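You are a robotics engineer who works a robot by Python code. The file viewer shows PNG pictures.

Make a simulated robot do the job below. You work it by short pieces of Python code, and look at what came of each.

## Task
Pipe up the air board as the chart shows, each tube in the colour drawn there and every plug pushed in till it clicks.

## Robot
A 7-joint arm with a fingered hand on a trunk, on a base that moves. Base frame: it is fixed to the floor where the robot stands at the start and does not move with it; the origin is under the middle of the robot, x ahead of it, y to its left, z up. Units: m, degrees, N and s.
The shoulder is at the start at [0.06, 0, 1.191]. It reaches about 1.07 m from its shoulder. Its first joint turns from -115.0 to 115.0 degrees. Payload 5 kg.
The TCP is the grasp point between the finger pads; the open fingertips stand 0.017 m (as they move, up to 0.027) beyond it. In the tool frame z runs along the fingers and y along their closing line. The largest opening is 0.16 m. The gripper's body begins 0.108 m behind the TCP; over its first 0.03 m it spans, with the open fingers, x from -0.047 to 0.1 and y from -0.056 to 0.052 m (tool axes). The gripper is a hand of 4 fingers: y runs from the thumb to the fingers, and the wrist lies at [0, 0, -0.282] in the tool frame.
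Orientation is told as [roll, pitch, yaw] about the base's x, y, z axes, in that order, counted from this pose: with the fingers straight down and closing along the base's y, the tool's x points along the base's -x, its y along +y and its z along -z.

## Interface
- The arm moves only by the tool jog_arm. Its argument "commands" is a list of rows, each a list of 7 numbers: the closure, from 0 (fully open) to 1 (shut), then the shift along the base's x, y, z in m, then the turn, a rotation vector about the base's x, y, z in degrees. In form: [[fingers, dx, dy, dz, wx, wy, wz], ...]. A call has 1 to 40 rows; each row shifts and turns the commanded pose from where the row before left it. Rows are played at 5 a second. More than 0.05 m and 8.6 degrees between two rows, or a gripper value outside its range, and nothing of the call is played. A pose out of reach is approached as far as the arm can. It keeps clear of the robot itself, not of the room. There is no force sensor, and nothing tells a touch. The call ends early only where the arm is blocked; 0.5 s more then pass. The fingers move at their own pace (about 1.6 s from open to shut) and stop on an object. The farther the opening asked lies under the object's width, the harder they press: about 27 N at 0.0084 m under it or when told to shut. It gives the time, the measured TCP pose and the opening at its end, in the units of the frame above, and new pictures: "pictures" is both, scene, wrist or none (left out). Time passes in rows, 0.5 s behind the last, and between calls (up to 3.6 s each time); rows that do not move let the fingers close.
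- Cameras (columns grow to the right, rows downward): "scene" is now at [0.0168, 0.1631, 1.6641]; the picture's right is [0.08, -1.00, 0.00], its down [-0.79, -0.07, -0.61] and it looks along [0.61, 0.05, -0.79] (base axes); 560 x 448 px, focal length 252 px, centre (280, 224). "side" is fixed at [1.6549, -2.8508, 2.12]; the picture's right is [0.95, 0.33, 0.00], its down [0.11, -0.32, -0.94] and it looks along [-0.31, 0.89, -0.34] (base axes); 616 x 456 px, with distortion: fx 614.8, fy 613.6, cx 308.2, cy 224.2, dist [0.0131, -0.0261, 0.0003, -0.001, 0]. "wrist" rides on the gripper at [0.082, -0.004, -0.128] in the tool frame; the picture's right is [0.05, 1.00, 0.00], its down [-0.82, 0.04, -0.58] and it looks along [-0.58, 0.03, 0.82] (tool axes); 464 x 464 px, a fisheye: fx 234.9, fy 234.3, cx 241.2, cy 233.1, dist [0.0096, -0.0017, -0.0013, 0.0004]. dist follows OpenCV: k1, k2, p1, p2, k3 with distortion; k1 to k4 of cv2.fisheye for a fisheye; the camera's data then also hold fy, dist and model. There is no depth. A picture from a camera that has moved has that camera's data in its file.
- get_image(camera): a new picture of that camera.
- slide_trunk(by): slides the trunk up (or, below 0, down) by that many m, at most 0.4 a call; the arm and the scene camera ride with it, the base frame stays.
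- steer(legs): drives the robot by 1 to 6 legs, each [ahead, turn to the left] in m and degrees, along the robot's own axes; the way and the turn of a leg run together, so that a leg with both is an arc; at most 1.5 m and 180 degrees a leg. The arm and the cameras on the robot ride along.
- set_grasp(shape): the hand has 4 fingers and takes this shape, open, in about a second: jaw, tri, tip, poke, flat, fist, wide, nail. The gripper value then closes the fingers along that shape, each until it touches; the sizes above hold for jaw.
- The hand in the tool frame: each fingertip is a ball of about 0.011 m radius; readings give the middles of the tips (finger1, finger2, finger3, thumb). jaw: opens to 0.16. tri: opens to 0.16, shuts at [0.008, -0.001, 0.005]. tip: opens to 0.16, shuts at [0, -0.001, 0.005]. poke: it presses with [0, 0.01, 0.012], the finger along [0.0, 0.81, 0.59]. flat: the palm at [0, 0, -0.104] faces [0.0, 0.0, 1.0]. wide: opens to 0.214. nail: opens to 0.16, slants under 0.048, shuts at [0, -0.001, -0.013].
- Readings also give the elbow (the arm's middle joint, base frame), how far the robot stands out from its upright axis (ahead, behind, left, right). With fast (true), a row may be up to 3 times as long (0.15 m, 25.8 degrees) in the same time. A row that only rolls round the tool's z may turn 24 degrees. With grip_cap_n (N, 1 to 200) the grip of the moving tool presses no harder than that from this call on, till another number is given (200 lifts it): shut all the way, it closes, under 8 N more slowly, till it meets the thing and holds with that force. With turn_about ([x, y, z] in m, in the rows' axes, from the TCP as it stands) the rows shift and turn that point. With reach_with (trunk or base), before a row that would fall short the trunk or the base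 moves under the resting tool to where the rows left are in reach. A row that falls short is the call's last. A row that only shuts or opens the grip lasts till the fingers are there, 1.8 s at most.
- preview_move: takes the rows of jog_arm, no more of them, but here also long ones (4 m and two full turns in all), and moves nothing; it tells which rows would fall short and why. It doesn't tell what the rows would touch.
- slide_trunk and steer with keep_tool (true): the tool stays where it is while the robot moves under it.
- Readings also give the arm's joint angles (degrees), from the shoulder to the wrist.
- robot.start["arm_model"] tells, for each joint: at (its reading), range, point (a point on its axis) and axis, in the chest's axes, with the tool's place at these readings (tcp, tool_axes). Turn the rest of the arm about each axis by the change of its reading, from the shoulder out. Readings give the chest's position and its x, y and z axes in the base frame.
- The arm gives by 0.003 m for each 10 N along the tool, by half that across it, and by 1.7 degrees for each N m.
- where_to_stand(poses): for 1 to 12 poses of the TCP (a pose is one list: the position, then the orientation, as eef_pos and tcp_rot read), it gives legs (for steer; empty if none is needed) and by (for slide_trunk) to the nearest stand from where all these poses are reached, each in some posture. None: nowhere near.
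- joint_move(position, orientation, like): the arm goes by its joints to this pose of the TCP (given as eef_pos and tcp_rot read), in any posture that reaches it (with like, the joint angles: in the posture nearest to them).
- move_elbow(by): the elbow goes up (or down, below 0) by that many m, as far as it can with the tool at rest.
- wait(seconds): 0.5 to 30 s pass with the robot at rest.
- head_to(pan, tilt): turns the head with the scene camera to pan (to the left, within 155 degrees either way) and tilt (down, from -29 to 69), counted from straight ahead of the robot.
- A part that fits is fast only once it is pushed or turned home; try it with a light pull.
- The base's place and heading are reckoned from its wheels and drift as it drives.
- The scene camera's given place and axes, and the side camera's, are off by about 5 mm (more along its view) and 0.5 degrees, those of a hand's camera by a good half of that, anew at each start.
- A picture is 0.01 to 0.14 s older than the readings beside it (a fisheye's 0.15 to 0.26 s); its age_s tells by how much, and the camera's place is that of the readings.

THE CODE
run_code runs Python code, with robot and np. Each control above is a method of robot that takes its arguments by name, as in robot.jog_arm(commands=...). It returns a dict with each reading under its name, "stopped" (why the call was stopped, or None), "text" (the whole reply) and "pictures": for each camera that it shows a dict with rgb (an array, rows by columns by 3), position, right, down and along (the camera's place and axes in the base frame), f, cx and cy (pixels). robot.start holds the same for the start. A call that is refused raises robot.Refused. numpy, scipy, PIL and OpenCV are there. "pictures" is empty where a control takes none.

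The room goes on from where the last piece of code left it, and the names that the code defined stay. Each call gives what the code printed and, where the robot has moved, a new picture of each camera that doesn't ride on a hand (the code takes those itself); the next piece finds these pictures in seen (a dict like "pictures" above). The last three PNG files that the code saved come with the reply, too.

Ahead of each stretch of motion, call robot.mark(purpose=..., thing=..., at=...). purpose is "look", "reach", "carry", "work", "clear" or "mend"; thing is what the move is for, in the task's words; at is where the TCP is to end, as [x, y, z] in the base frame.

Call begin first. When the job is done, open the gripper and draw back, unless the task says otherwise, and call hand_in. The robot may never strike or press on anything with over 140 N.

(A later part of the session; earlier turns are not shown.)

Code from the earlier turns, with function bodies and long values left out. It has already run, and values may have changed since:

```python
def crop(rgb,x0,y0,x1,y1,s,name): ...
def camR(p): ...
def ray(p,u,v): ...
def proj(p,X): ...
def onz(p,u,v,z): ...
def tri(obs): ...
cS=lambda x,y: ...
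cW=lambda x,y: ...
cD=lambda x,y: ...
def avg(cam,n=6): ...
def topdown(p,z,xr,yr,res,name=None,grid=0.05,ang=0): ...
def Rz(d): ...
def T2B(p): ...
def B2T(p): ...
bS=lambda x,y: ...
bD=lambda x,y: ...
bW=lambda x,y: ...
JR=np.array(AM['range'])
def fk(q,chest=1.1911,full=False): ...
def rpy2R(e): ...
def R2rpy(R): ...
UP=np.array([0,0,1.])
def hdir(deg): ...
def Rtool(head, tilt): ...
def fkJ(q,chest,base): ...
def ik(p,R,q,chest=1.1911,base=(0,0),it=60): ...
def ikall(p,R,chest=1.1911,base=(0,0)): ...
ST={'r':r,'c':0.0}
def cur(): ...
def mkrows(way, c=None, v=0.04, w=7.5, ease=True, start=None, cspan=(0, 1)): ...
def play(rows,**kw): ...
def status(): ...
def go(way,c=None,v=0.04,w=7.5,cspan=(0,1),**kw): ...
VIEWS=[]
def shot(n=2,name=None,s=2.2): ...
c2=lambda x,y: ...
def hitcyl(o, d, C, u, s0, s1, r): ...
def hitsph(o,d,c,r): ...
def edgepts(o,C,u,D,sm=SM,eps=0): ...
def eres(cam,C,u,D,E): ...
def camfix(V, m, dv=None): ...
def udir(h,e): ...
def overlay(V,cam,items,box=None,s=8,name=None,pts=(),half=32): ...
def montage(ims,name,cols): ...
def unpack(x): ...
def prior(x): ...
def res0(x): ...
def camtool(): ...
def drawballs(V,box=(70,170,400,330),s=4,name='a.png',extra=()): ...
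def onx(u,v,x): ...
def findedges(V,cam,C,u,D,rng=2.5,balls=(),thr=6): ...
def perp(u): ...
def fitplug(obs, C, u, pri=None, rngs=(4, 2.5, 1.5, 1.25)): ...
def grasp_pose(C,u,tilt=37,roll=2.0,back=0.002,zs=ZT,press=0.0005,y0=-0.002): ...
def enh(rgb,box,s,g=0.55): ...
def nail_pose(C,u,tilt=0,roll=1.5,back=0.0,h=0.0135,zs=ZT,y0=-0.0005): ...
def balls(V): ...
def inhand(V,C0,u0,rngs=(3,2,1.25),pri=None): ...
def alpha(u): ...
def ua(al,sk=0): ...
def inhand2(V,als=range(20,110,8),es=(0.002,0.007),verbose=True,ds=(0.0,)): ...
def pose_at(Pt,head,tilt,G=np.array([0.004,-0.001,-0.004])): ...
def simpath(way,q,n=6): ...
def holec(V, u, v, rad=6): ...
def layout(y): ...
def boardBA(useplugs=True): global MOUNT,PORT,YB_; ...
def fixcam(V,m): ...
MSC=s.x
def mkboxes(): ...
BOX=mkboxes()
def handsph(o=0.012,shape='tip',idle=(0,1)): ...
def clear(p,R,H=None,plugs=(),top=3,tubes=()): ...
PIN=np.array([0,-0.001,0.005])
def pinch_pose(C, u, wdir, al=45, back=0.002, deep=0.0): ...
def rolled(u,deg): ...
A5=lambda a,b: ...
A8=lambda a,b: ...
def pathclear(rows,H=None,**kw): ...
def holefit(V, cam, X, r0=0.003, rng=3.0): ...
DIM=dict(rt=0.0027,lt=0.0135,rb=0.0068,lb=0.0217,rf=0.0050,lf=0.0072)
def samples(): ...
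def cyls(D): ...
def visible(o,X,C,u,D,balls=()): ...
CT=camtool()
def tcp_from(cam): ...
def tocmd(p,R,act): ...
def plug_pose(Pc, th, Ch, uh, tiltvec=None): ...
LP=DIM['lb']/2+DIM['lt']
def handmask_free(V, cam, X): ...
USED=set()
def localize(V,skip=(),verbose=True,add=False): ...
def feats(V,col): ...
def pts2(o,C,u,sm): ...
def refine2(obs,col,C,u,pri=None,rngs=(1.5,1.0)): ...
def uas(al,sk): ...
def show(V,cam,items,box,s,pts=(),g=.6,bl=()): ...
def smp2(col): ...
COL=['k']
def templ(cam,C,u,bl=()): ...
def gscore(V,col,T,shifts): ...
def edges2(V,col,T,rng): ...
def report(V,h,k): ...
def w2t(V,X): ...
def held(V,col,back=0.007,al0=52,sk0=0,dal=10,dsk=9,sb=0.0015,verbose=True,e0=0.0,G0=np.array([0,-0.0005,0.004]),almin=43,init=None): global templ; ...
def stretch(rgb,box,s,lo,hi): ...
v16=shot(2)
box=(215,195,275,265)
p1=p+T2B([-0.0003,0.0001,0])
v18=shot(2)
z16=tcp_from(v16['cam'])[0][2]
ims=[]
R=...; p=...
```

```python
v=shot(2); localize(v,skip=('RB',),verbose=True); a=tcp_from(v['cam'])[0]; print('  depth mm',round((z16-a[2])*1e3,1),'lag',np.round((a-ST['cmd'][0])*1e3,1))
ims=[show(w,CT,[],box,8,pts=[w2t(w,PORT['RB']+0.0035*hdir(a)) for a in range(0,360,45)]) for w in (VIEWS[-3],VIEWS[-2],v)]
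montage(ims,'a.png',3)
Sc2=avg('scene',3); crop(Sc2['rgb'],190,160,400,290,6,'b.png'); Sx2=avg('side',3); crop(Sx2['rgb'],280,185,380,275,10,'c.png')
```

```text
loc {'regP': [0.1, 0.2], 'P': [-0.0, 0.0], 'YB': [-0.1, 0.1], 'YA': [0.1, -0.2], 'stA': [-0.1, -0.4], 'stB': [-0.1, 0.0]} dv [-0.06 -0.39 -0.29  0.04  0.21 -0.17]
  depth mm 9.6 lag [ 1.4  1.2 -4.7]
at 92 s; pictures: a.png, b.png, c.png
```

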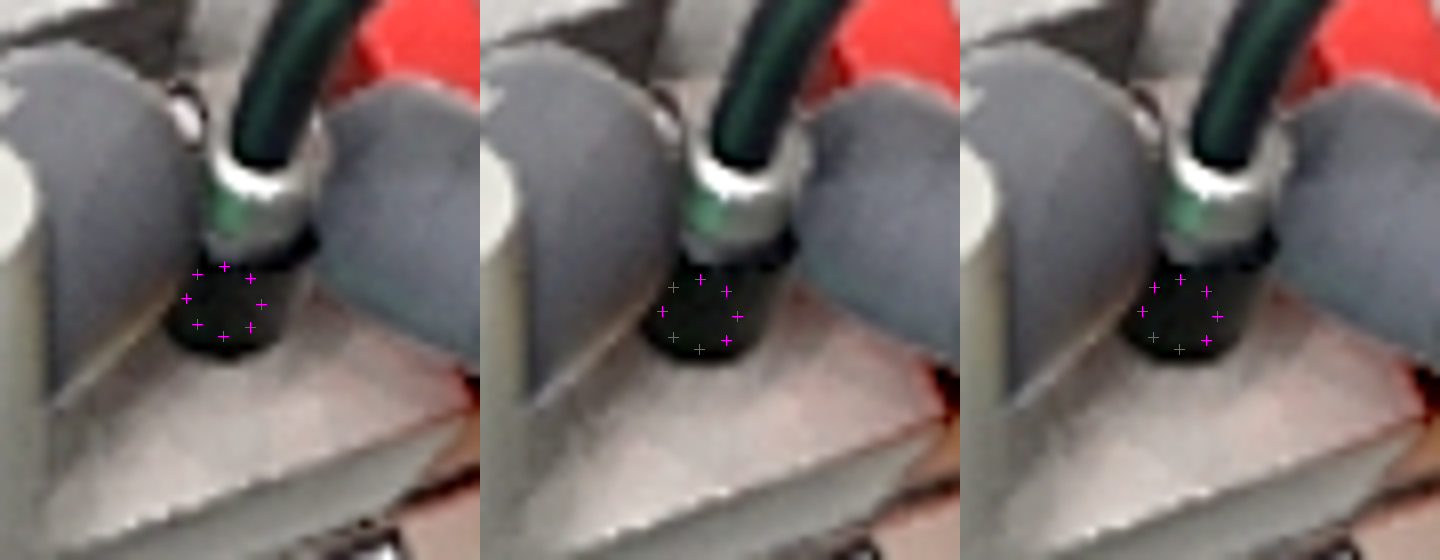

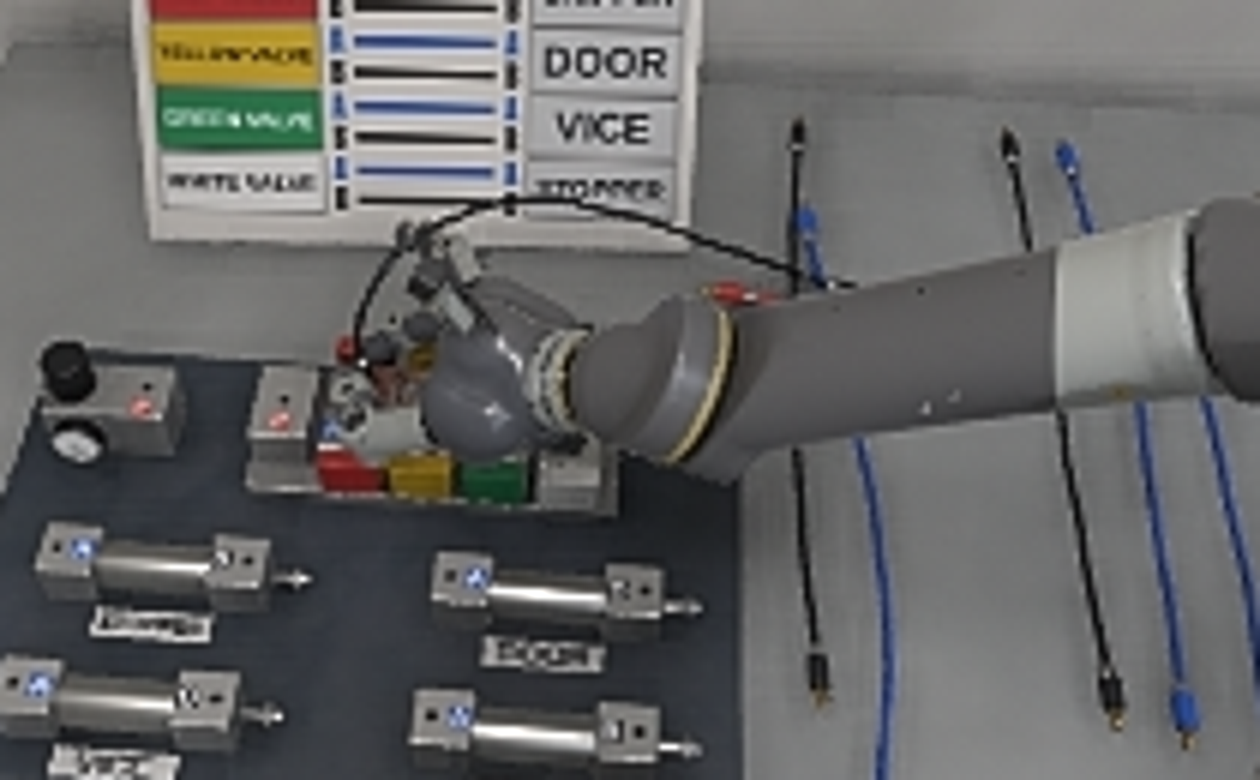

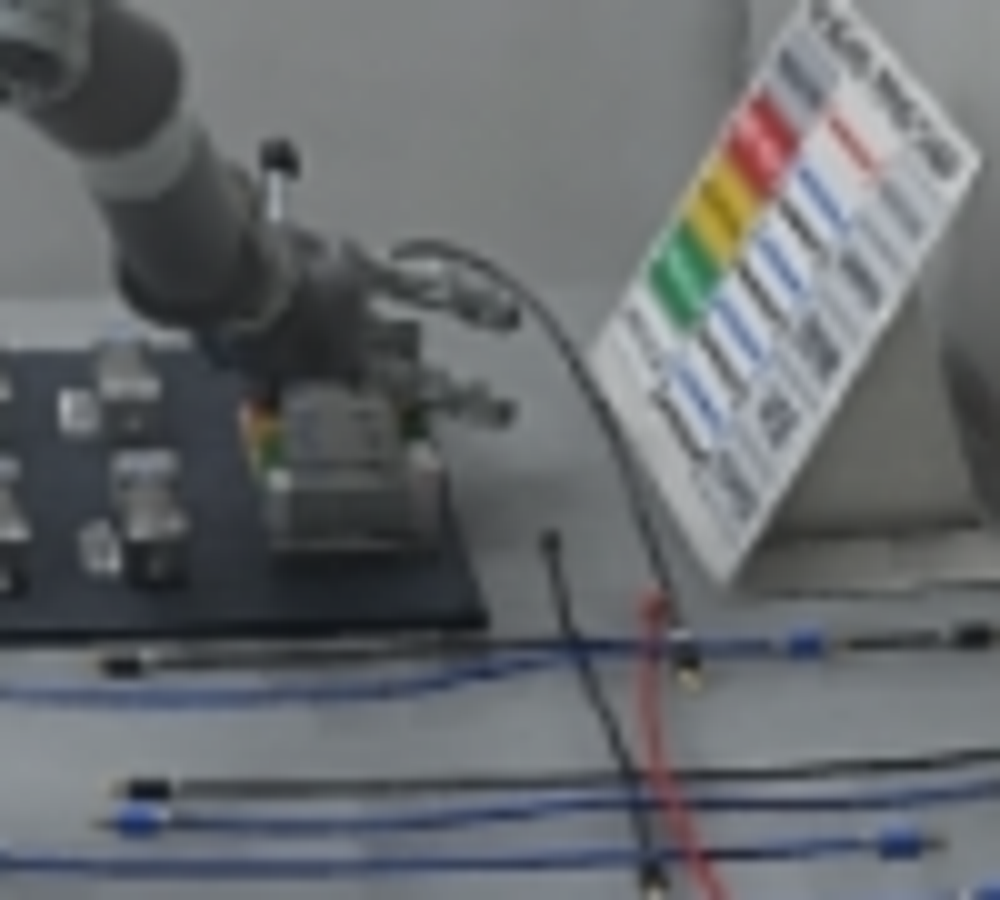

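```python
play([[1.0,0,0,0,0,0,0]]*2,grip_cap_n=9); status(); print(ST['r']['fingertips'])
v19=shot(2); localize(v19,skip=('RB',),verbose=False); a=tcp_from(v19['cam'])[0]; print('  depth mm',round((z16-a[2])*1e3,1),'lag',np.round((a-ST['cmd'][0])*1e3,1))
def seat(V,k,gap=0): return (w2t(V,PORT[k]+[0,0,DIM['lb']/2+gap]),-UP@tcp_from(V['cam'])[1])
COL[0]='k'
montage([show(w,CT,[seat(w,'RB')],box,8,bl=balls(w)) for w in (VIEWS[-5],VIEWS[-2],v19)],'a.png',3)
```

```text
t 92.7 tcp [0.5253 0.5628 0.8812] T [0.7034 0.3128 0.8812] rot [12.3, 57.2, -80.4] open 0.01 | meas-cmd mm [-0.6 -1.3 -4.1] deg [-0.12  0.01  0.06] q [32.9, 76.0, 56.3, 112.7, -13.0, -13.5, 20.4]
[[0.0298, 0.0939, 0.0046], [0.0, 0.0157, 0.0056], [-0.0298, 0.0937, 0.005], [-0.0002, -0.0147, 0.0038]]
  depth mm 9.5 lag [ 1.2  0.9 -4.6]
at 93 s; pictures: scene, side, a.png
```

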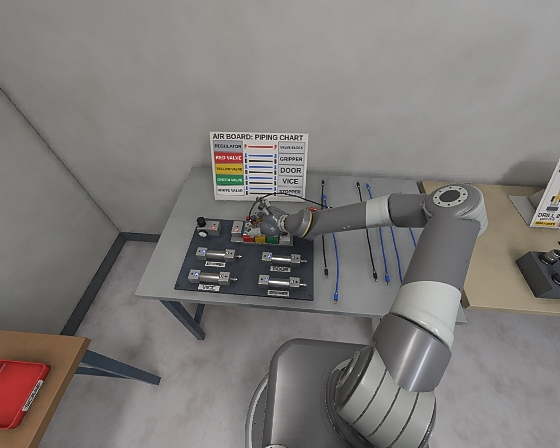

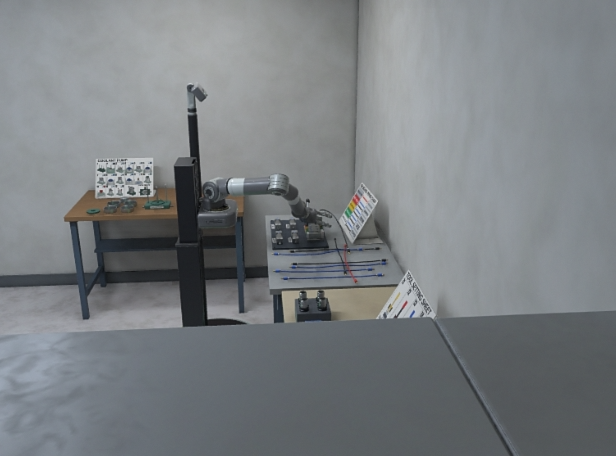

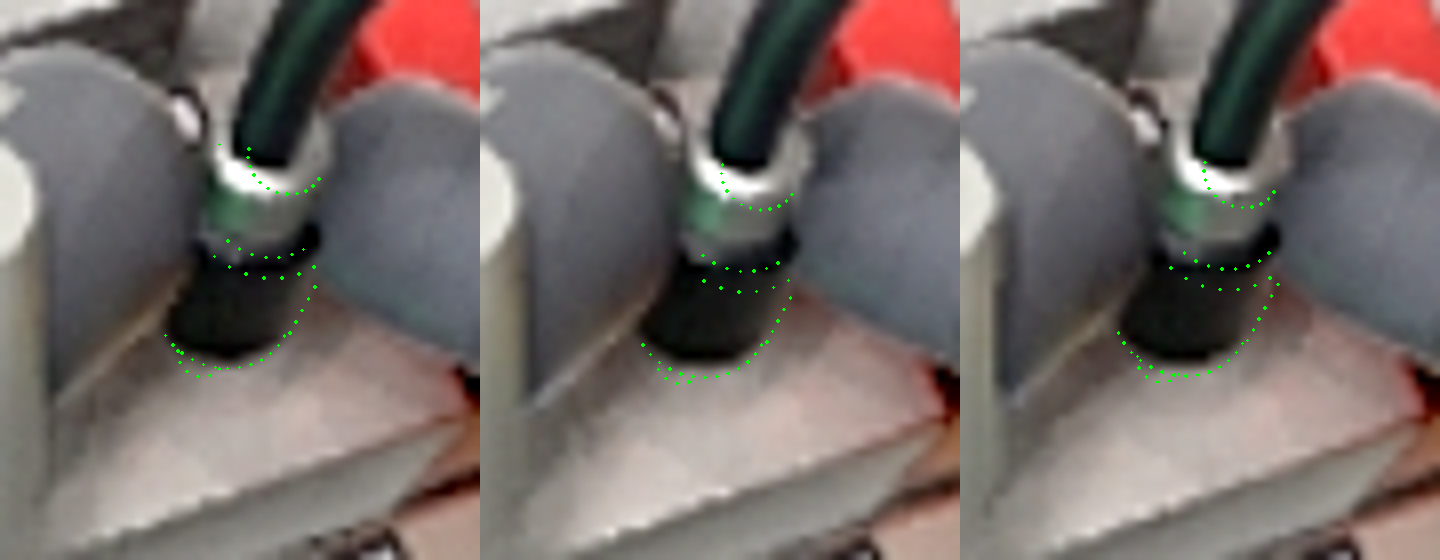

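```python
USED.add('RB')
p,R=ST['cmd']; w=hdir(203+62)
robot.mark(purpose='clear',thing='black tube plug in red valve B',at=list(map(float,p+0.05*w+T2B([-0.07,0,0.06]))))
play([[0.87,0,0,0,0,0,0]],grip_cap_n=200)
way=[(p+0.022*w+[0,0,0.012],R),(p+0.05*w+T2B([-0.008,0,0.035]),R),(p+0.06*w+T2B([-0.07,0,0.06]),R)]
rows=mkrows(way,v=0.018); print(pathclear(rows,H=handsph(.021,idle=(0,)),plugs=['RB']))
play(rows); status()
v20=shot(3,'a.png'); localize(v20)
Sc2=avg('scene',3); crop(Sc2['rgb'],190,160,400,290,6,'b.png')
montage([show(v20,v20['cam'],[],(lambda c:(c[0]-25,c[1]-30,c[0]+25,c[1]+20))(proj(v20['cam'],PORT['RB']).astype(int)),12),show(v20,v20['cam'],[(PORT['RB']+[0,0,DIM['lb']/2],-UP)],(lambda c:(c[0]-25,c[1]-30,c[0]+25,c[1]+20))(proj(v20['cam'],PORT['RB']).astype(int)),12)],'c.png',2)
```

```text
((3.4, 'plug RB', 'f20'), 0)
t 96.5 tcp [0.4562 0.4777 0.9448] T [0.6066 0.2615 0.9448] rot [12.5, 57.4, -80.3] open 0.0202 | meas-cmd mm [-0.   0.7 -0.5] deg [ 0.09 -0.07 -0.01] q [46.3, 65.5, 60.7, 133.9, -9.9, -19.5, 22.1]
loc {'regP': [-0.0, 0.1], 'P': [0.1, 0.1], 'RA': [0.2, 0.1], 'GA': [-0.0, -0.0], 'stA': [-0.0, -0.1], 'stB': [-0.0, 0.3], 'viA': [-0.1, -0.2], 'viB': [0.0, 0.1], 'doA': [-0.1, -0.3]} dv [ 0.88 -0.01 -0.26 -0.02  0.05 -0.15]
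at 98 s; pictures: scene, side, a.png, b.png, c.png
```

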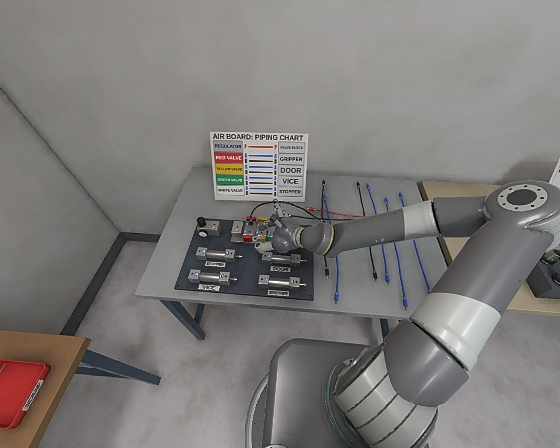

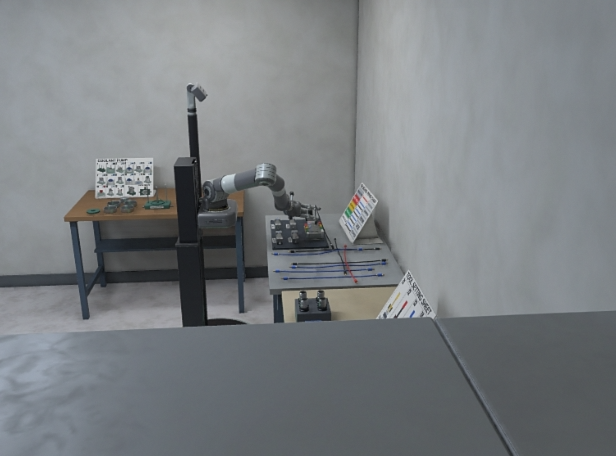

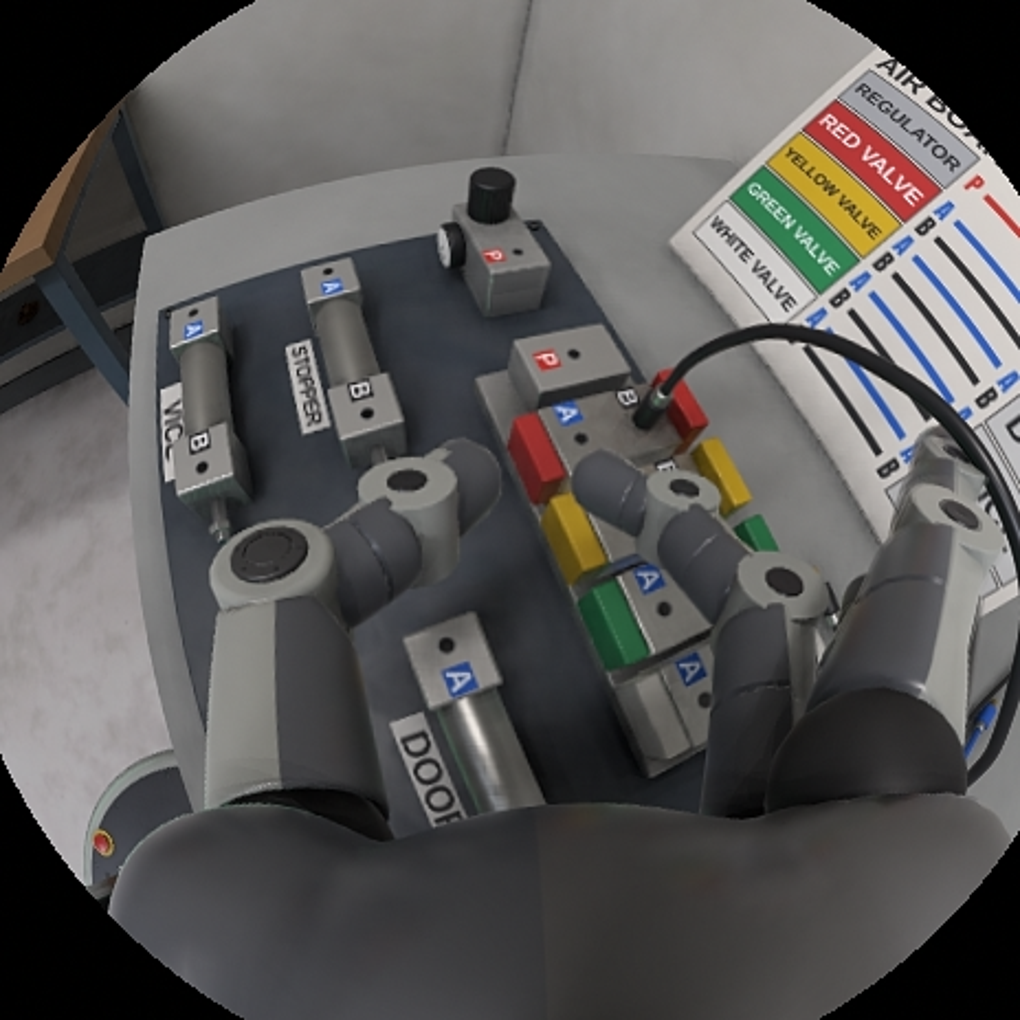

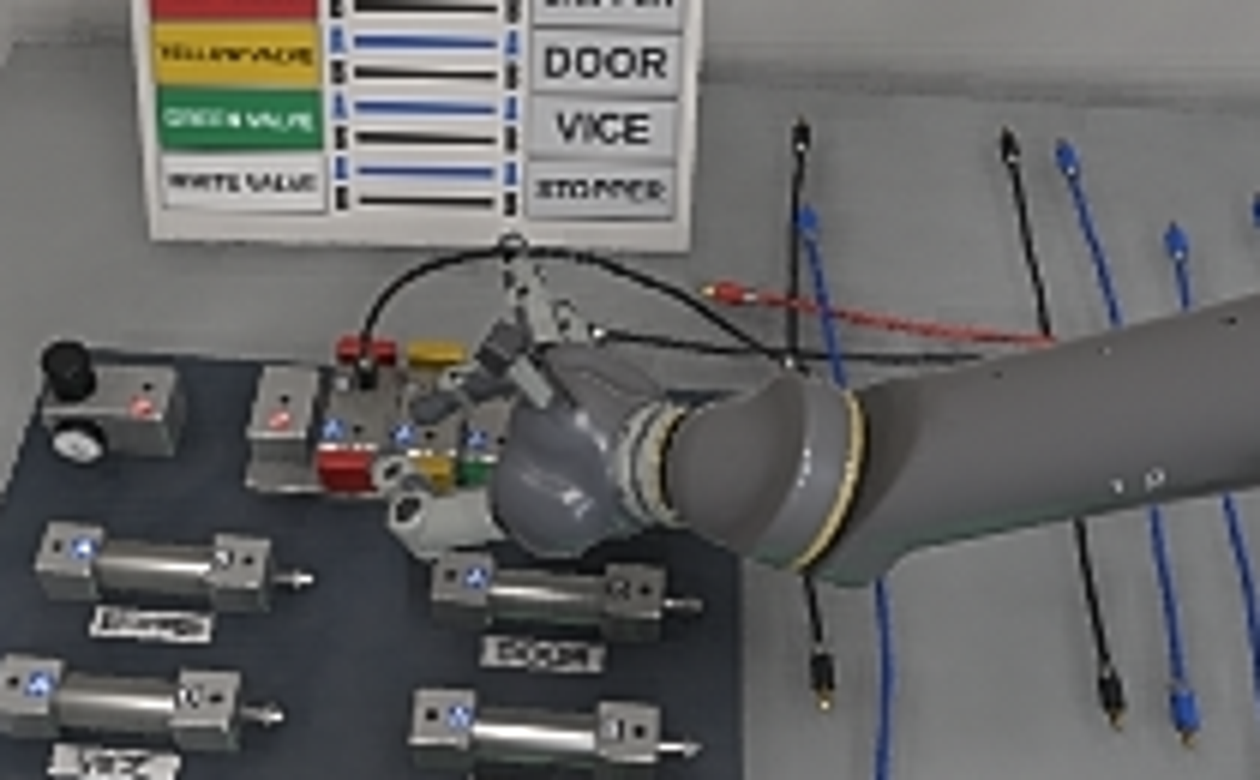

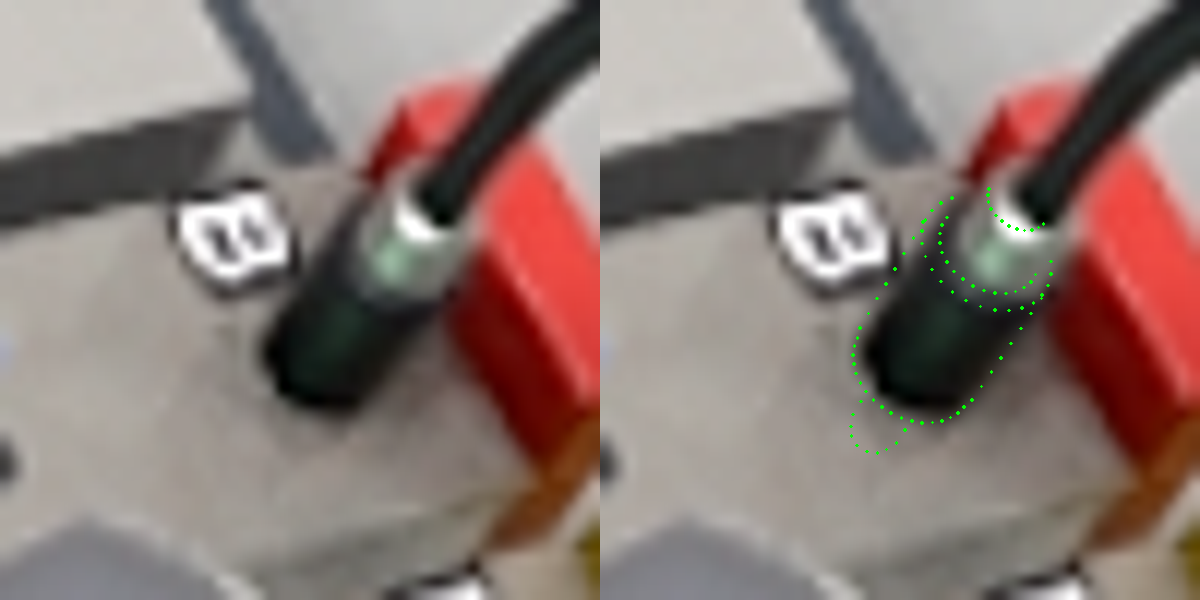

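```python
Sx2=avg('side',3); crop(Sx2['rgb'],280,185,380,275,10,'c.png')
SC2=fixcam(Sc2,MSC)
def tube_from(ptsA,camA,ptsB,camB,n=200):
    # ptsA, ptsB: polylines (px) of the same tube in two cameras; returns 3-D points for ptsA
    B=np.array(ptsB,float); t=np.r_[0,np.cumsum(np.linalg.norm(np.diff(B,axis=0),axis=1))]; Bi=np.c_[np.interp(np.linspace(0,t[-1],n),t,B[:,0]),np.interp(np.linspace(0,t[-1],n),t,B[:,1])]
    RB_=np.array([ray(camB,*q) for q in Bi]); out=[]
    for q in ptsA:
        d=ray(camA,*q); o=camA['position']; nn=np.cross(d,RB_); dist=np.abs((camB['position']-o)@nn.T)/np.linalg.norm(nn,axis=1); j=dist.argmin()
        X,e=tri([(camA,*q),(camB,*Bi[j])]); out.append(X)
    return np.array(out)
wp=[(668,385),(690,355),(730,335),(780,329),(840,343),(900,378),(950,422),(990,475),(1015,540),(1015,690),(990,750),(972,778)]
sp=[(366,335),(378,300),(410,270),(460,252),(510,247),(570,255),(630,275),(700,305),(750,337),(790,362)]
T3=tube_from([(a/2.2-.5,b/2.2-.5) for a,b in wp],v20['cam'],[(190+a/6-.5,160+b/6-.5) for a,b in sp],SC2)
print(B2T(T3)); p,R=cur(); print('f1 tip',B2T(p+R@np.array(ST['r']['fingertips'][0])),'f3',B2T(p+R@np.array(ST['r']['fingertips'][2])))
```

```text
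[[0.5605 0.2117 1.0801]
 [0.6969 0.3052 0.9323]
 [0.7034 0.2988 0.9517]
 [0.7041 0.2836 0.9733]
 [0.7054 0.2641 0.9899]
 [0.7073 0.243  1.0001]
 [0.7043 0.2232 1.0084]
 [0.7013 0.205  1.013 ]
 [0.7016 0.1861 1.0111]
 [0.7073 0.1404 0.9896]
 [0.7157 0.1142 0.9666]
 [0.7246 0.0959 0.9473]]
f1 tip [0.7183 0.2149 0.9928] f3 [0.7091 0.1845 0.9408]
at 98 s; pictures: c.png
```

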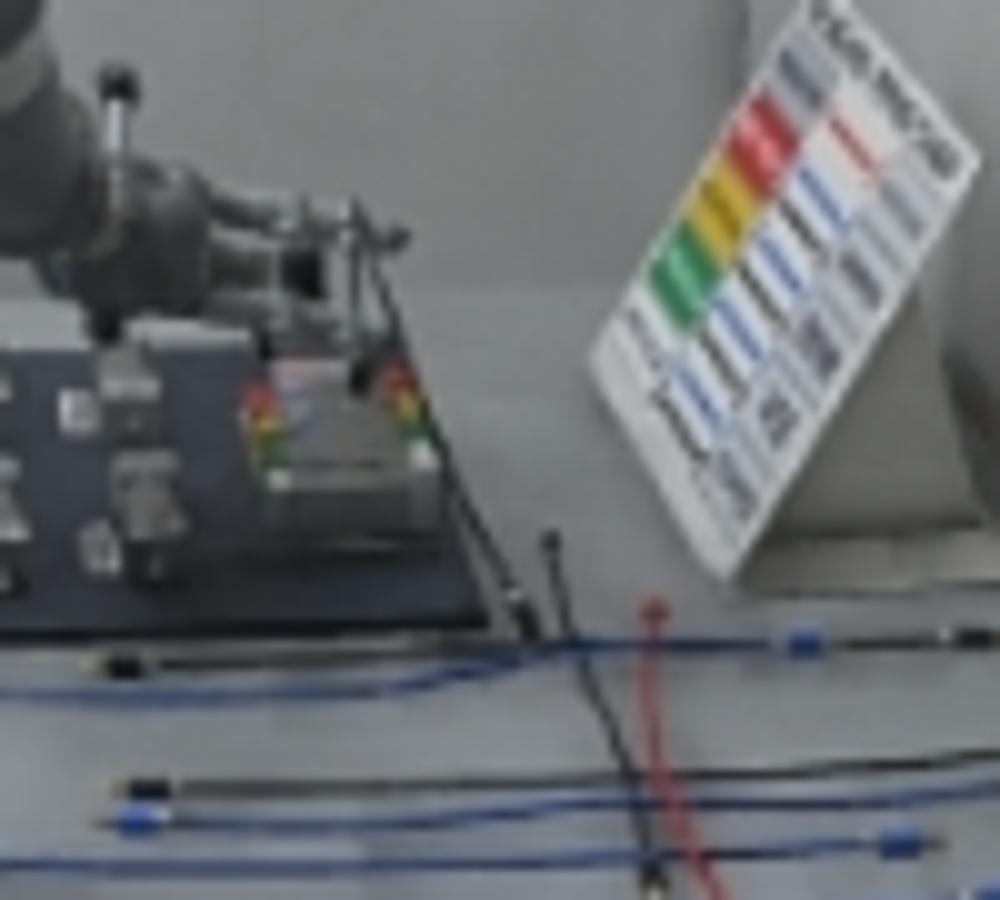

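```python
def setgrasp(s):
    r=robot.set_grasp(shape=s); ST['r']=r; ST['c']=0.0; ST['shape']=s; return r
def checked(rows,H=None,minc=3,**kw):
    c=pathclear(rows,H=H,**kw); t=robot.preview_move(commands=rows[:40])['text'].split('\n')[0]; print('rows',len(rows),'clear',c,t)
    return t.startswith('every') and c[0][0]>minc
p,R=ST['cmd']
go([(p+T2B([-0.012,0,-0.022]),R),(p+T2B([-0.06,-0.02,-0.015]),R)],v=0.02)
Cb=T2B([0.453,-0.043,0.8068]); ub=hdir(201)
pn,Rn=nail_pose(Cb,ub)
robot.mark(purpose='reach',thing='blue tube, near plug',at=list(map(float,pn)))
setgrasp('nail')
way=[pose_at([0.50,0.12,0.935],245,-30,np.zeros(3)),(pn+[0,0,0.075],Rn),(pn+[0,0,0.035],Rn)]
rows=mkrows(way,c=0.84,v=0.04,w=7.5)
if checked(rows,plugs=USED):
    play(rows); status()
    v21=shot(2,'a.png')
Sc2=avg('scene',3); crop(Sc2['rgb'],190,160,400,310,6,'b.png')
```

```text
t 99.2 tcp [0.4081 0.4358 0.9292] T [0.5459 0.2417 0.9292] rot [12.7, 57.4, -80.2] open 0.0202 | meas-cmd mm [-0.7  0.7 -1.1] deg [ 0.11 -0.17 -0.08] q [50.4, 66.1, 57.4, 143.0, -12.2, -26.9, 22.7]
rows 15 clear ((13.7, 'table', 'thn'), 14) would fall short: row 2, 3, 4, 5, 6, 7, 8, 9, 10, 11, 12, 13 (row 2: joint 4 at its end (1 is at the shoulder); short by 0.005 m and 1.0 degrees; another posture of the arm reaches the last pose; with reach_with the robot looks for a place from which the rows are in reach)
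at 100 s; pictures: scene, side, b.png
```

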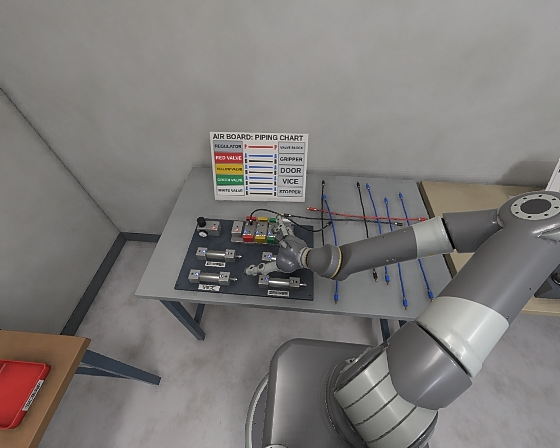

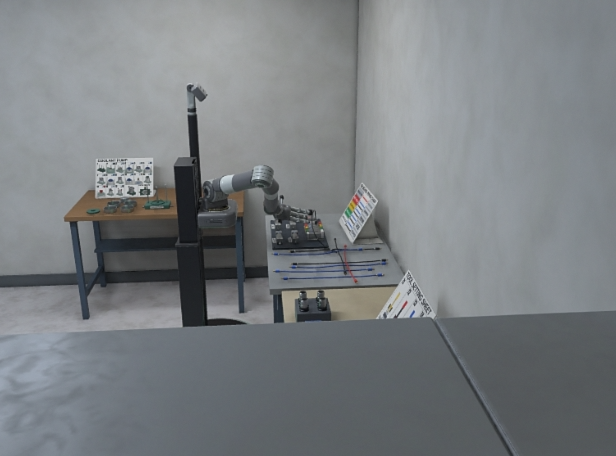

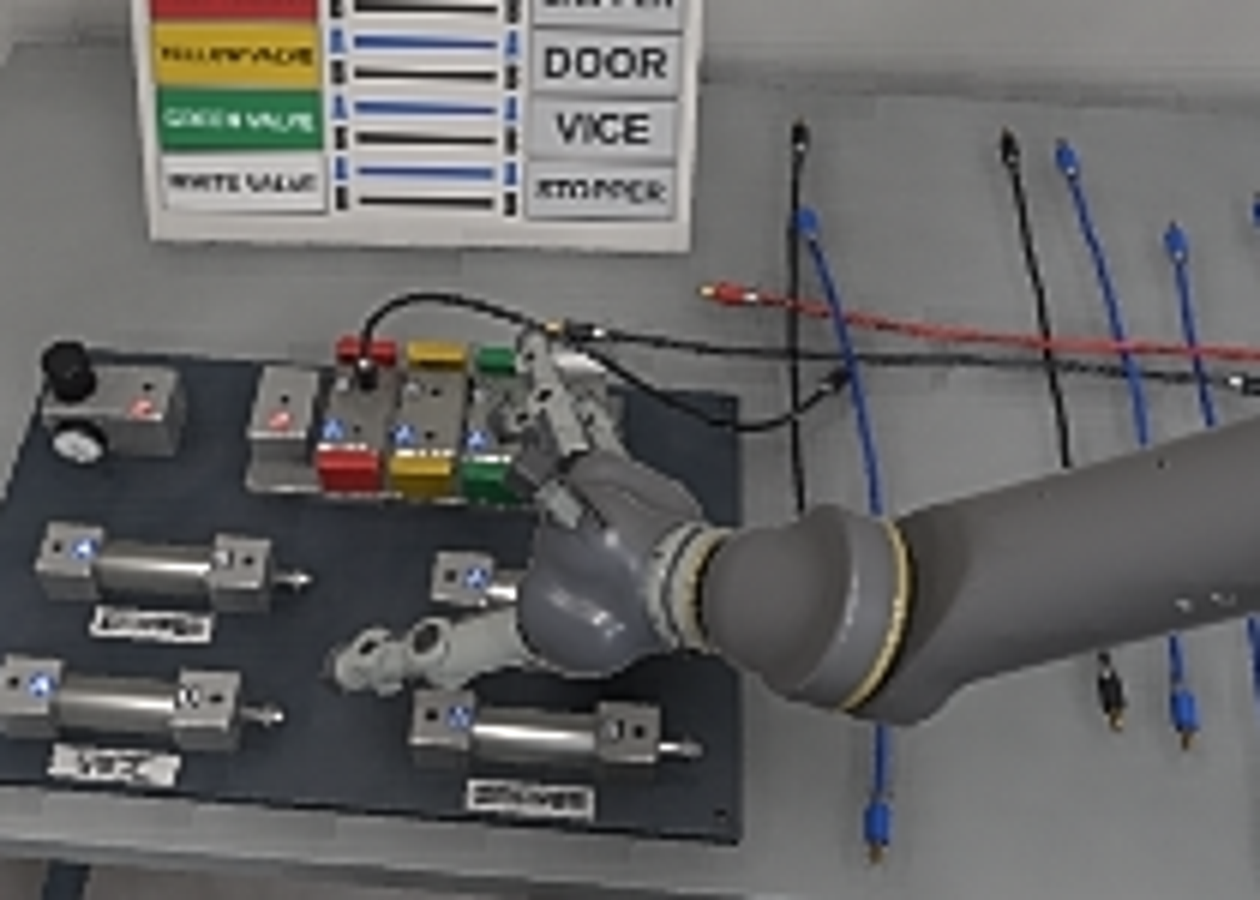

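```python
import inspect
names=[k for k,v in globals().items() if inspect.isfunction(v)]
print(BOX)
Sc=avg('scene',6)
crop(Sc['rgb'],170,120,430,320,5.5,'sc.png')
V=shot(3,'w.png')
print(ST['r']['text'])
```

```text
{'table': (0.4, 1.12, -0.45, 0.7, 0.7997), 'plate': (0.432, 0.762, 0.055, 0.565, 0.811), 'valves': (np.float64(0.6547383479893746), np.float64(0.7277383479893746), np.float64(0.14822911529330426), np.float64(0.3361711636486404), np.float64(0.8577544740584452)), 'fcaps': (0.6418, 0.656, 0.151, 0.336, 0.8575), 'rcaps': (0.728, 0.7415, 0.151, 0.336, 0.8675), 'Pblock': (np.float64(0.6601152799562677), np.float64(0.7221152799562678), np.float64(0.34831105436986376), np.float64(0.3883110543698638), np.float64(0.8554814310331063)), 'mani': (0.64, 0.745, 0.141, 0.388, 0.827), 'reg': (np.float64(0.6696729072926061), np.float64(0.7136729072926061), np.float64(0.4473397482085993), np.float64(0.5363397482085993), np.float64(0.8535090747374852)), 'knob': (0.674, 0.708, 0.497, 0.531, 0.887), 'gauge': (np.float64(0.6536729072926061), np.float64(0.6716729072926061), np.float64(0.4793397482085993), np.float64(0.5243397482085993), 0.862), 'doAh': (np.float64(0.5537643994258934), np.float64(0.5897643994258934), np.float64(0.21341179795352425), np.float64(0.25241179795352425), np.float64(0.8480596128069264)), 'doBh': (np.float64(0.5537643994258934), np.float64(0.5897643994258934), np.float64(0.1054272768175724), np.float64(0.1444272768175724), np.float64(0.8480596128069264)), 'dobar': (np.float64(0.5587643994258934), np.float64(0.5847643994258934), np.float64(0.1174272768175724), np.float64(0.24041179795352424), np.float64(0.8440596128069264)), 'dorod': (np.float64(0.5657643994258934), np.float64(0.5777643994258934), np.float64(0.06742727681757239), np.float64(0.1174272768175724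), np.float64(0.8360596128069264)), 'grAh': (np.float64(0.4589019960130874), np.float64(0.49490199601308743), np.float64(0.21256593606671043), np.float64(0.2515659360667104), np.float64(0.8480596128069264)), 'grBh': (np.float64(0.4589019960130874), np.float64(0.49490199601308743), np.float64(0.10458141493075855), np.float64(0.14358141493075854), np.float64(0.8480596128069264)), 'grbar': (np.float64(0.4639019960130874), np.float64(0.4899019960130874), np.float64(0.11658141493075855), np.float64(0.23956593606671042), np.float64(0.8440596128069264)), 'grrod': (np.float64(0.4709019960130874), np.float64(0.4829019960130874), np.float64(0.06658141493075855), np.float64(0.11658141493075855), np.float64(0.8360596128069264)), 'stAh': (np.float64(0.551535470987908), np.float64(0.587535470987908), np.float64(0.46338346822100646), np.float64(0.5023834682210064), np.float64(0.8480596128069264)), 'stBh': (np.float64(0.551535470987908), np.float64(0.587535470987908), np.float64(0.35539894708505465), np.float64(0.3943989470850547), np.float64(0.8480596128069264)), 'stbar': (np.float64(0.556535470987908), np.float64(0.582535470987908), np.float64(0.36739894708505466), np.float64(0.4903834682210065), np.float64(0.8440596128069264)), 'strod': (np.float64(0.563535470987908), np.float64(0.575535470987908), np.float64(0.3173989470850547), np.float64(0.36739894708505466), np.float64(0.8360596128069264)), 'viAh': (np.float64(0.456673067575102), np.float64(0.49267306757510204), np.float64(0.4625376063341927), np.float64(0.5015376063341928), np.float64(0.8480596128069264)), 'viBh': (np.float64(0.456673067575102), np.float64(0.49267306757510204), np.float64(0.35455308519824086), np.float64(0.3935530851982409), np.float64(0.8480596128069264)), 'vibar': (np.float64(0.461673067575102), np.float64(0.48767306757510204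), np.float64(0.36655308519824087), np.float64(0.48953760633419274), np.float64(0.8440596128069264)), 'virod': (np.float64(0.468673067575102), np.float64(0.48067306757510203), np.float64(0.3165530851982409), np.float64(0.36655308519824087), np.float64(0.8360596128069264)), 'chart0': (0.885, 1.15, 0.095, 0.55, 0.8287), 'chart1': (0.905, 1.15, 0.095, 0.55, 0.8577), 'chart2': (0.925, 1.15, 0.095, 0.55, 0.8866999999999999), 'chart3': (0.9450000000000001, 1.15, 0.095, 0.55, 0.9157), 'chart4': (0.965, 1.15, 0.095, 0.55, 0.9447), 'chart5': (0.985, 1.15, 0.095, 0.55, 0.9737), 'chart6': (1.005, 1.15, 0.095, 0.55, 1.0027), 'chart7': (1.025, 1.15, 0.095, 0.55, 1.0317)}
clock: 100.3
eef_pos: [0.4081, 0.4361, 0.9292]
tcp_rot: [12.6, 57.4, -80.2]
opening: 0.1598
shape: nail
fingertips: [[0.03, 0.1228, -0.0141], [0.0007, 0.0893, 0.007], [-0.031, 0.1236, -0.0147], [-0.0002, -0.088, 0.0058]]
joint angles: [50.4, 66.2, 57.4, 142.9, -12.2, -26.7, 22.7]
elbow: [0.466, -0.0981, 1.3268]
trunk travel left (down, up): [-0.8, 0.19]
robot x, y, heading: [0.0759, 0.017, 22.9]
stands out: [0.597, 0.302, 0.345, 0.345]
chest position: [0.073, 0.0154, 1.1908]
chest axes: [[0.9213, 0.3888, -0.0001], [-0.3888, 0.9213, 0.0], [0.0001, 0.0, 1.0]]
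head pan, tilt: [4.9, 52.3]
at 100 s; pictures: sc.png, w.png
```

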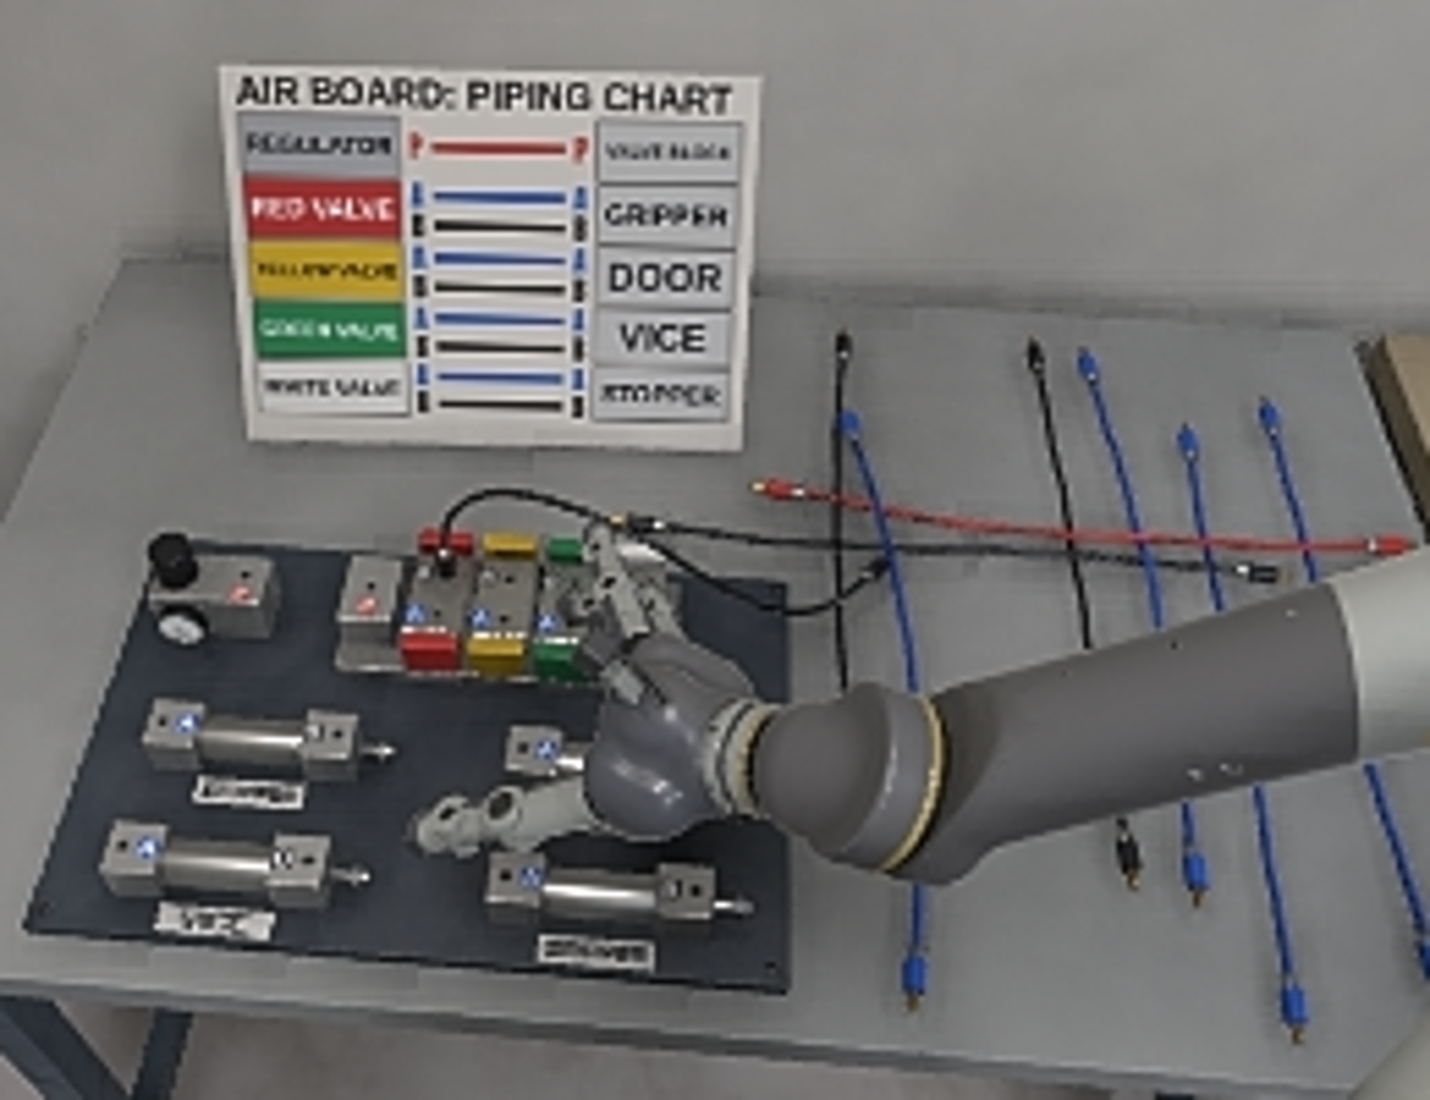

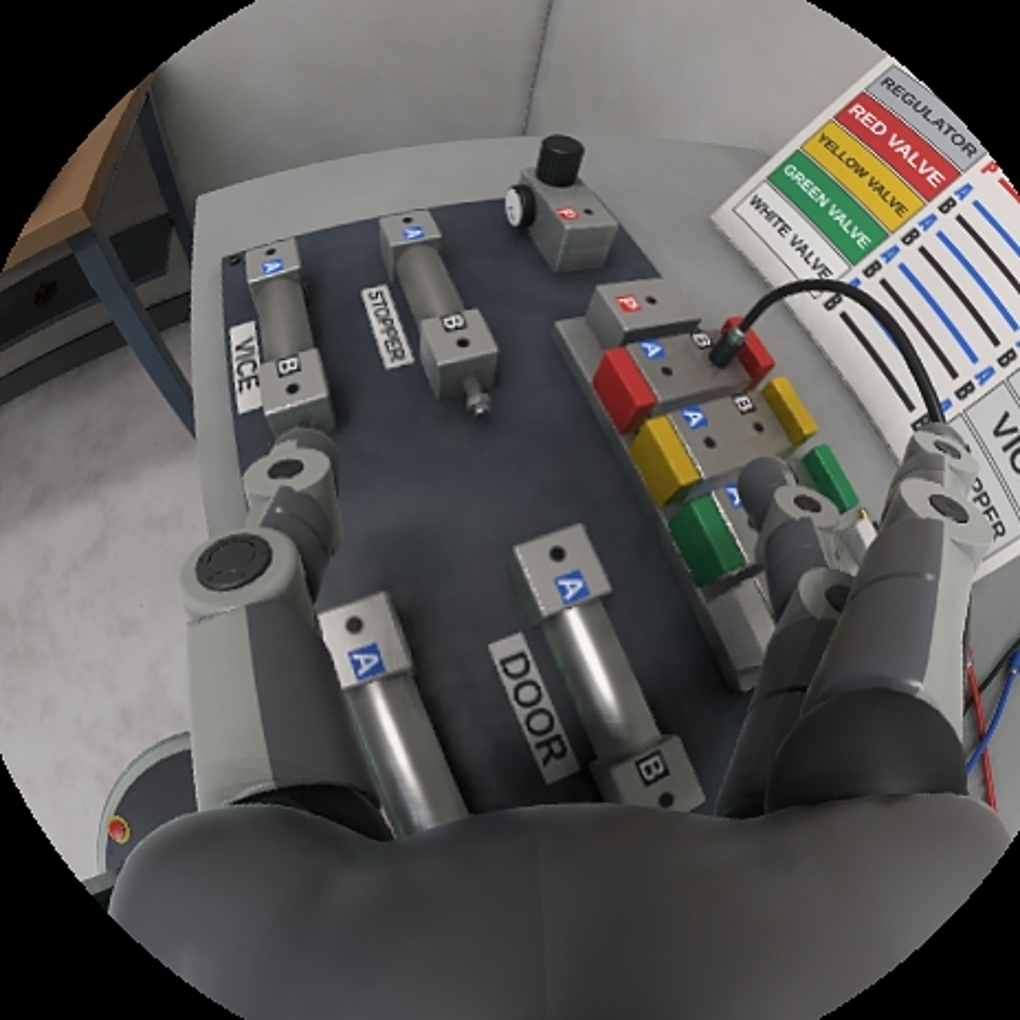

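```python
print(JR.T, LP, PIN, DIM)
uh=uas(55,0); Ch=np.array([0,-0.0005,0.004])+uh*0.007
def inspose(k,th,up=0.0): return plug_pose(PORT[k]+UP*(0.0109+up),th,Ch,uh)
tests={'edge nail':nail_pose(T2B([0.35,-0.043,0.8068]),hdir(203)),
 'edge tip':pinch_pose(T2B([0.345,-0.043,0.803]),hdir(203),UP,50,0.007),
 'RA':inspose('RA',-20),'P':inspose('P',-35),'regP':inspose('regP',-15),'WA':inspose('WA',20),
 'viA':inspose('viA',-6),'viB':inspose('viB',-6),'grA':inspose('grA',-6),'grB':inspose('grB',-6),'doB':inspose('doB',-6),
 'redpick':nail_pose(T2B([0.865,0.07,0.8068]),hdir(113))}
ch=np.array(ST['r']['chest position']); Rc=np.array(ST['r']['chest axes']).T
for dz in (0,0.12,0.18):
    print('dz',dz)
    for k,(p,R) in tests.items():
        s=ikall(Rc.T@(p-ch-UP*dz),Rc.T@R,chest=0)
        print('  ',k,[np.round(q).astype(int).tolist() for q in s[:2]])
print(robot.where_to_stand(poses=[list(map(float,np.r_[p,R2rpy(R)])) for p,R in tests.values()])['text'])
```

```text
[[-112.  -18. -147.    2. -164. -164. -172.]
 [ 112.  155.  147.  147.  164.  164.  172.]] 0.02435 [ 0.    -0.001  0.005] {'rt': 0.0027, 'lt': 0.0135, 'rb': 0.0068, 'lb': 0.0217, 'rf': 0.005, 'lf': 0.0076}
dz 0
   edge nail []
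   edge tip [[6, 50, 2, 124, -20, 54, 77], [-2, 50, -6, 124, -163, -54, -82]]
   RA [[-52, 54, 0, 105, -108, 60, -133], [-51, 54, 2, 105, 104, -61, 79]]
   P [[-54, 64, 1, 79, 133, -74, 68], [-54, 64, 1, 79, -89, 75, -154]]
   regP [[-57, 64, 2, 79, -98, 64, -153], [-57, 64, 2, 79, 117, -64, 61]]
   WA [[-17, 46, 1, 135, 161, 66, -109], [-17, 46, 2, 135, 16, -66, 107]]
   viA [[-78, 56, 1, 99, 119, -67, 79], [-80, 56, -2, 99, -95, 64, -137]]
   viB [[-75, 50, 0, 121, -110, 63, -118], [-73, 50, 2, 121, 104, -65, 97]]
   grA [[-69, 47, 0, 140, 88, -67, 117], [-67, 47, 2, 140, -129, 69, -101]]
   grB []
   doB [[-34, 48, 3, 146, 61, -79, 121], [-46, 48, -7, 146, -162, 72, -94]]
   redpick [[-12, 76, -14, 45, -144, -73, 21], [-15, 77, -22, 45, 4, 74, 157]]
dz 0.12
   edge nail [[6, 63, 0, 144, 11, -32, 90], [-2, 64, -6, 144, 164, 32, -92]]
   edge tip [[4, 68, 0, 113, -16, 45, 78], [-5, 69, -9, 113, -157, -45, -91]]
   RA [[-53, 70, -1, 95, 100, -60, 87], [-54, 70, -1, 95, -111, 59, -124]]
   P [[-55, 79, 0, 68, -90, 72, -148], [-54, 79, 1, 68, 130, -73, 72]]
   regP [[-58, 79, 1, 69, -100, 62, -147], [-57, 79, 2, 69, 113, -63, 66]]
   WA [[-15, 66, 3, 125, 20, -77, 108], [-14, 66, 4, 125, 156, 77, -117]]
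   viA [[-78, 72, 1, 89, 115, -65, 86], [-77, 72, 2, 89, -102, 67, -130]]
   viB [[-74, 68, 1, 111, -116, 65, -109], [-73, 68, 2, 111, 99, -66, 106]]
   grA [[-69, 68, 0, 128, -135, 71, -91], [-68, 68, 0, 128, 85, -72, 128]]
   grB [[-58, 75, -2, 140, -158, 87, -82], [-47, 75, 5, 140, 75, -98, 145]]
   doB [[-36, 70, 1, 133, 61, -87, 131], [-50, 71, -10, 133, -164, 77, -85]]
   redpick [[-10, 95, -16, 26, -141, -73, 23], [-12, 95, -23, 26, 6, 74, 160]]
dz 0.18
   edge nail [[6, 74, 0, 137, 12, -35, 90], [-2, 74, -5, 137, 164, 36, -92]]
   edge tip [[3, 77, -1, 106, -14, 43, 78], [-6, 78, -9, 106, -153, -44, -94]]
   RA [[-51, 78, 1, 88, 98, -62, 90], [-54, 78, -2, 88, -112, 59, -122]]
   P [[-55, 87, 0, 60, -89, 72, -148], [-54, 88, 2, 60, 129, -73, 73]]
   regP [[-58, 87, 1, 60, -100, 62, -147], [-57, 87, 3, 60, 112, -63, 67]]
   WA [[-15, 75, 3, 118, 20, -80, 109], [-13, 75, 5, 118, 155, 80, -119]]
   viA [[-78, 81, 1, 82, 113, -65, 87], [-77, 81, 2, 82, -103, 66, -129]]
   viB [[-75, 77, 0, 104, -117, 65, -107], [-73, 77, 2, 104, 98, -67, 108]]
   grA [[-69, 78, -1, 121, -136, 72, -89], [-68, 78, 1, 121, 84, -74, 130]]
   grB [[-56, 84, -1, 132, -159, 90, -84], [-47, 84, 4, 132, 75, -98, 146]]
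   doB [[-37, 79, 0, 125, 62, -88, 133], [-49, 80, -8, 125, -164, 80, -86]]
   redpick []
legs: None
by: None
at 100 s; pictures: scene, side
```

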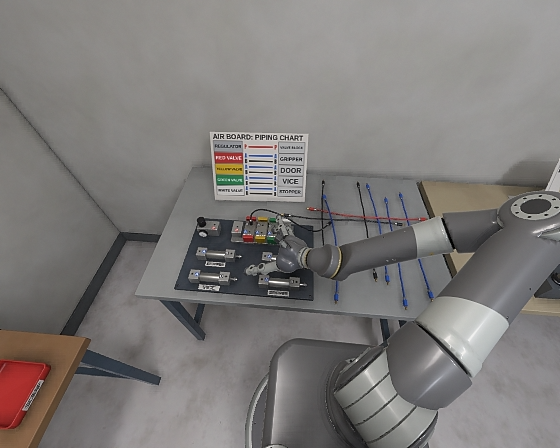

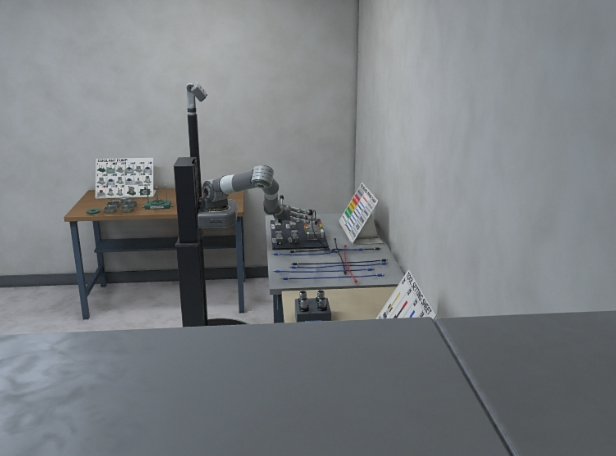

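```python
for k,(p,R) in tests.items():
    print(k,robot.where_to_stand(poses=[list(map(float,np.r_[p,R2rpy(R)]))])['text'].replace('\n',' | '))
sub=['edge nail','edge tip','RA','P','regP','WA']
print(robot.where_to_stand(poses=[list(map(float,np.r_[tests[k][0],R2rpy(tests[k][1])])) for k in sub])['text'])
sub=['viA','viB','grA','grB','doB']
print(robot.where_to_stand(poses=[list(map(float,np.r_[tests[k][0],R2rpy(tests[k][1])])) for k in sub])['text'])
```

```text
edge nail legs: [] | by: 0.1
edge tip legs: [] | by: 0.0
RA legs: [] | by: 0.0
P legs: [[0.0, -90.0], [-0.075, 0.0], [0.0, 90.0]] | by: 0.0
regP legs: [[0.075, 0.0]] | by: 0.0
WA legs: [] | by: 0.0
viA legs: [] | by: 0.0
viB legs: [] | by: 0.0
grA legs: [] | by: 0.0
grB legs: [] | by: 0.1
doB legs: [] | by: 0.0
redpick legs: [[0.15, 0.0]] | by: 0.0
legs: [[0.0, -90.0], [-0.075, 0.0], [0.0, 90.0]]
by: 0.1
legs: []
by: 0.1
at 100 s; pictures: scene, side
```

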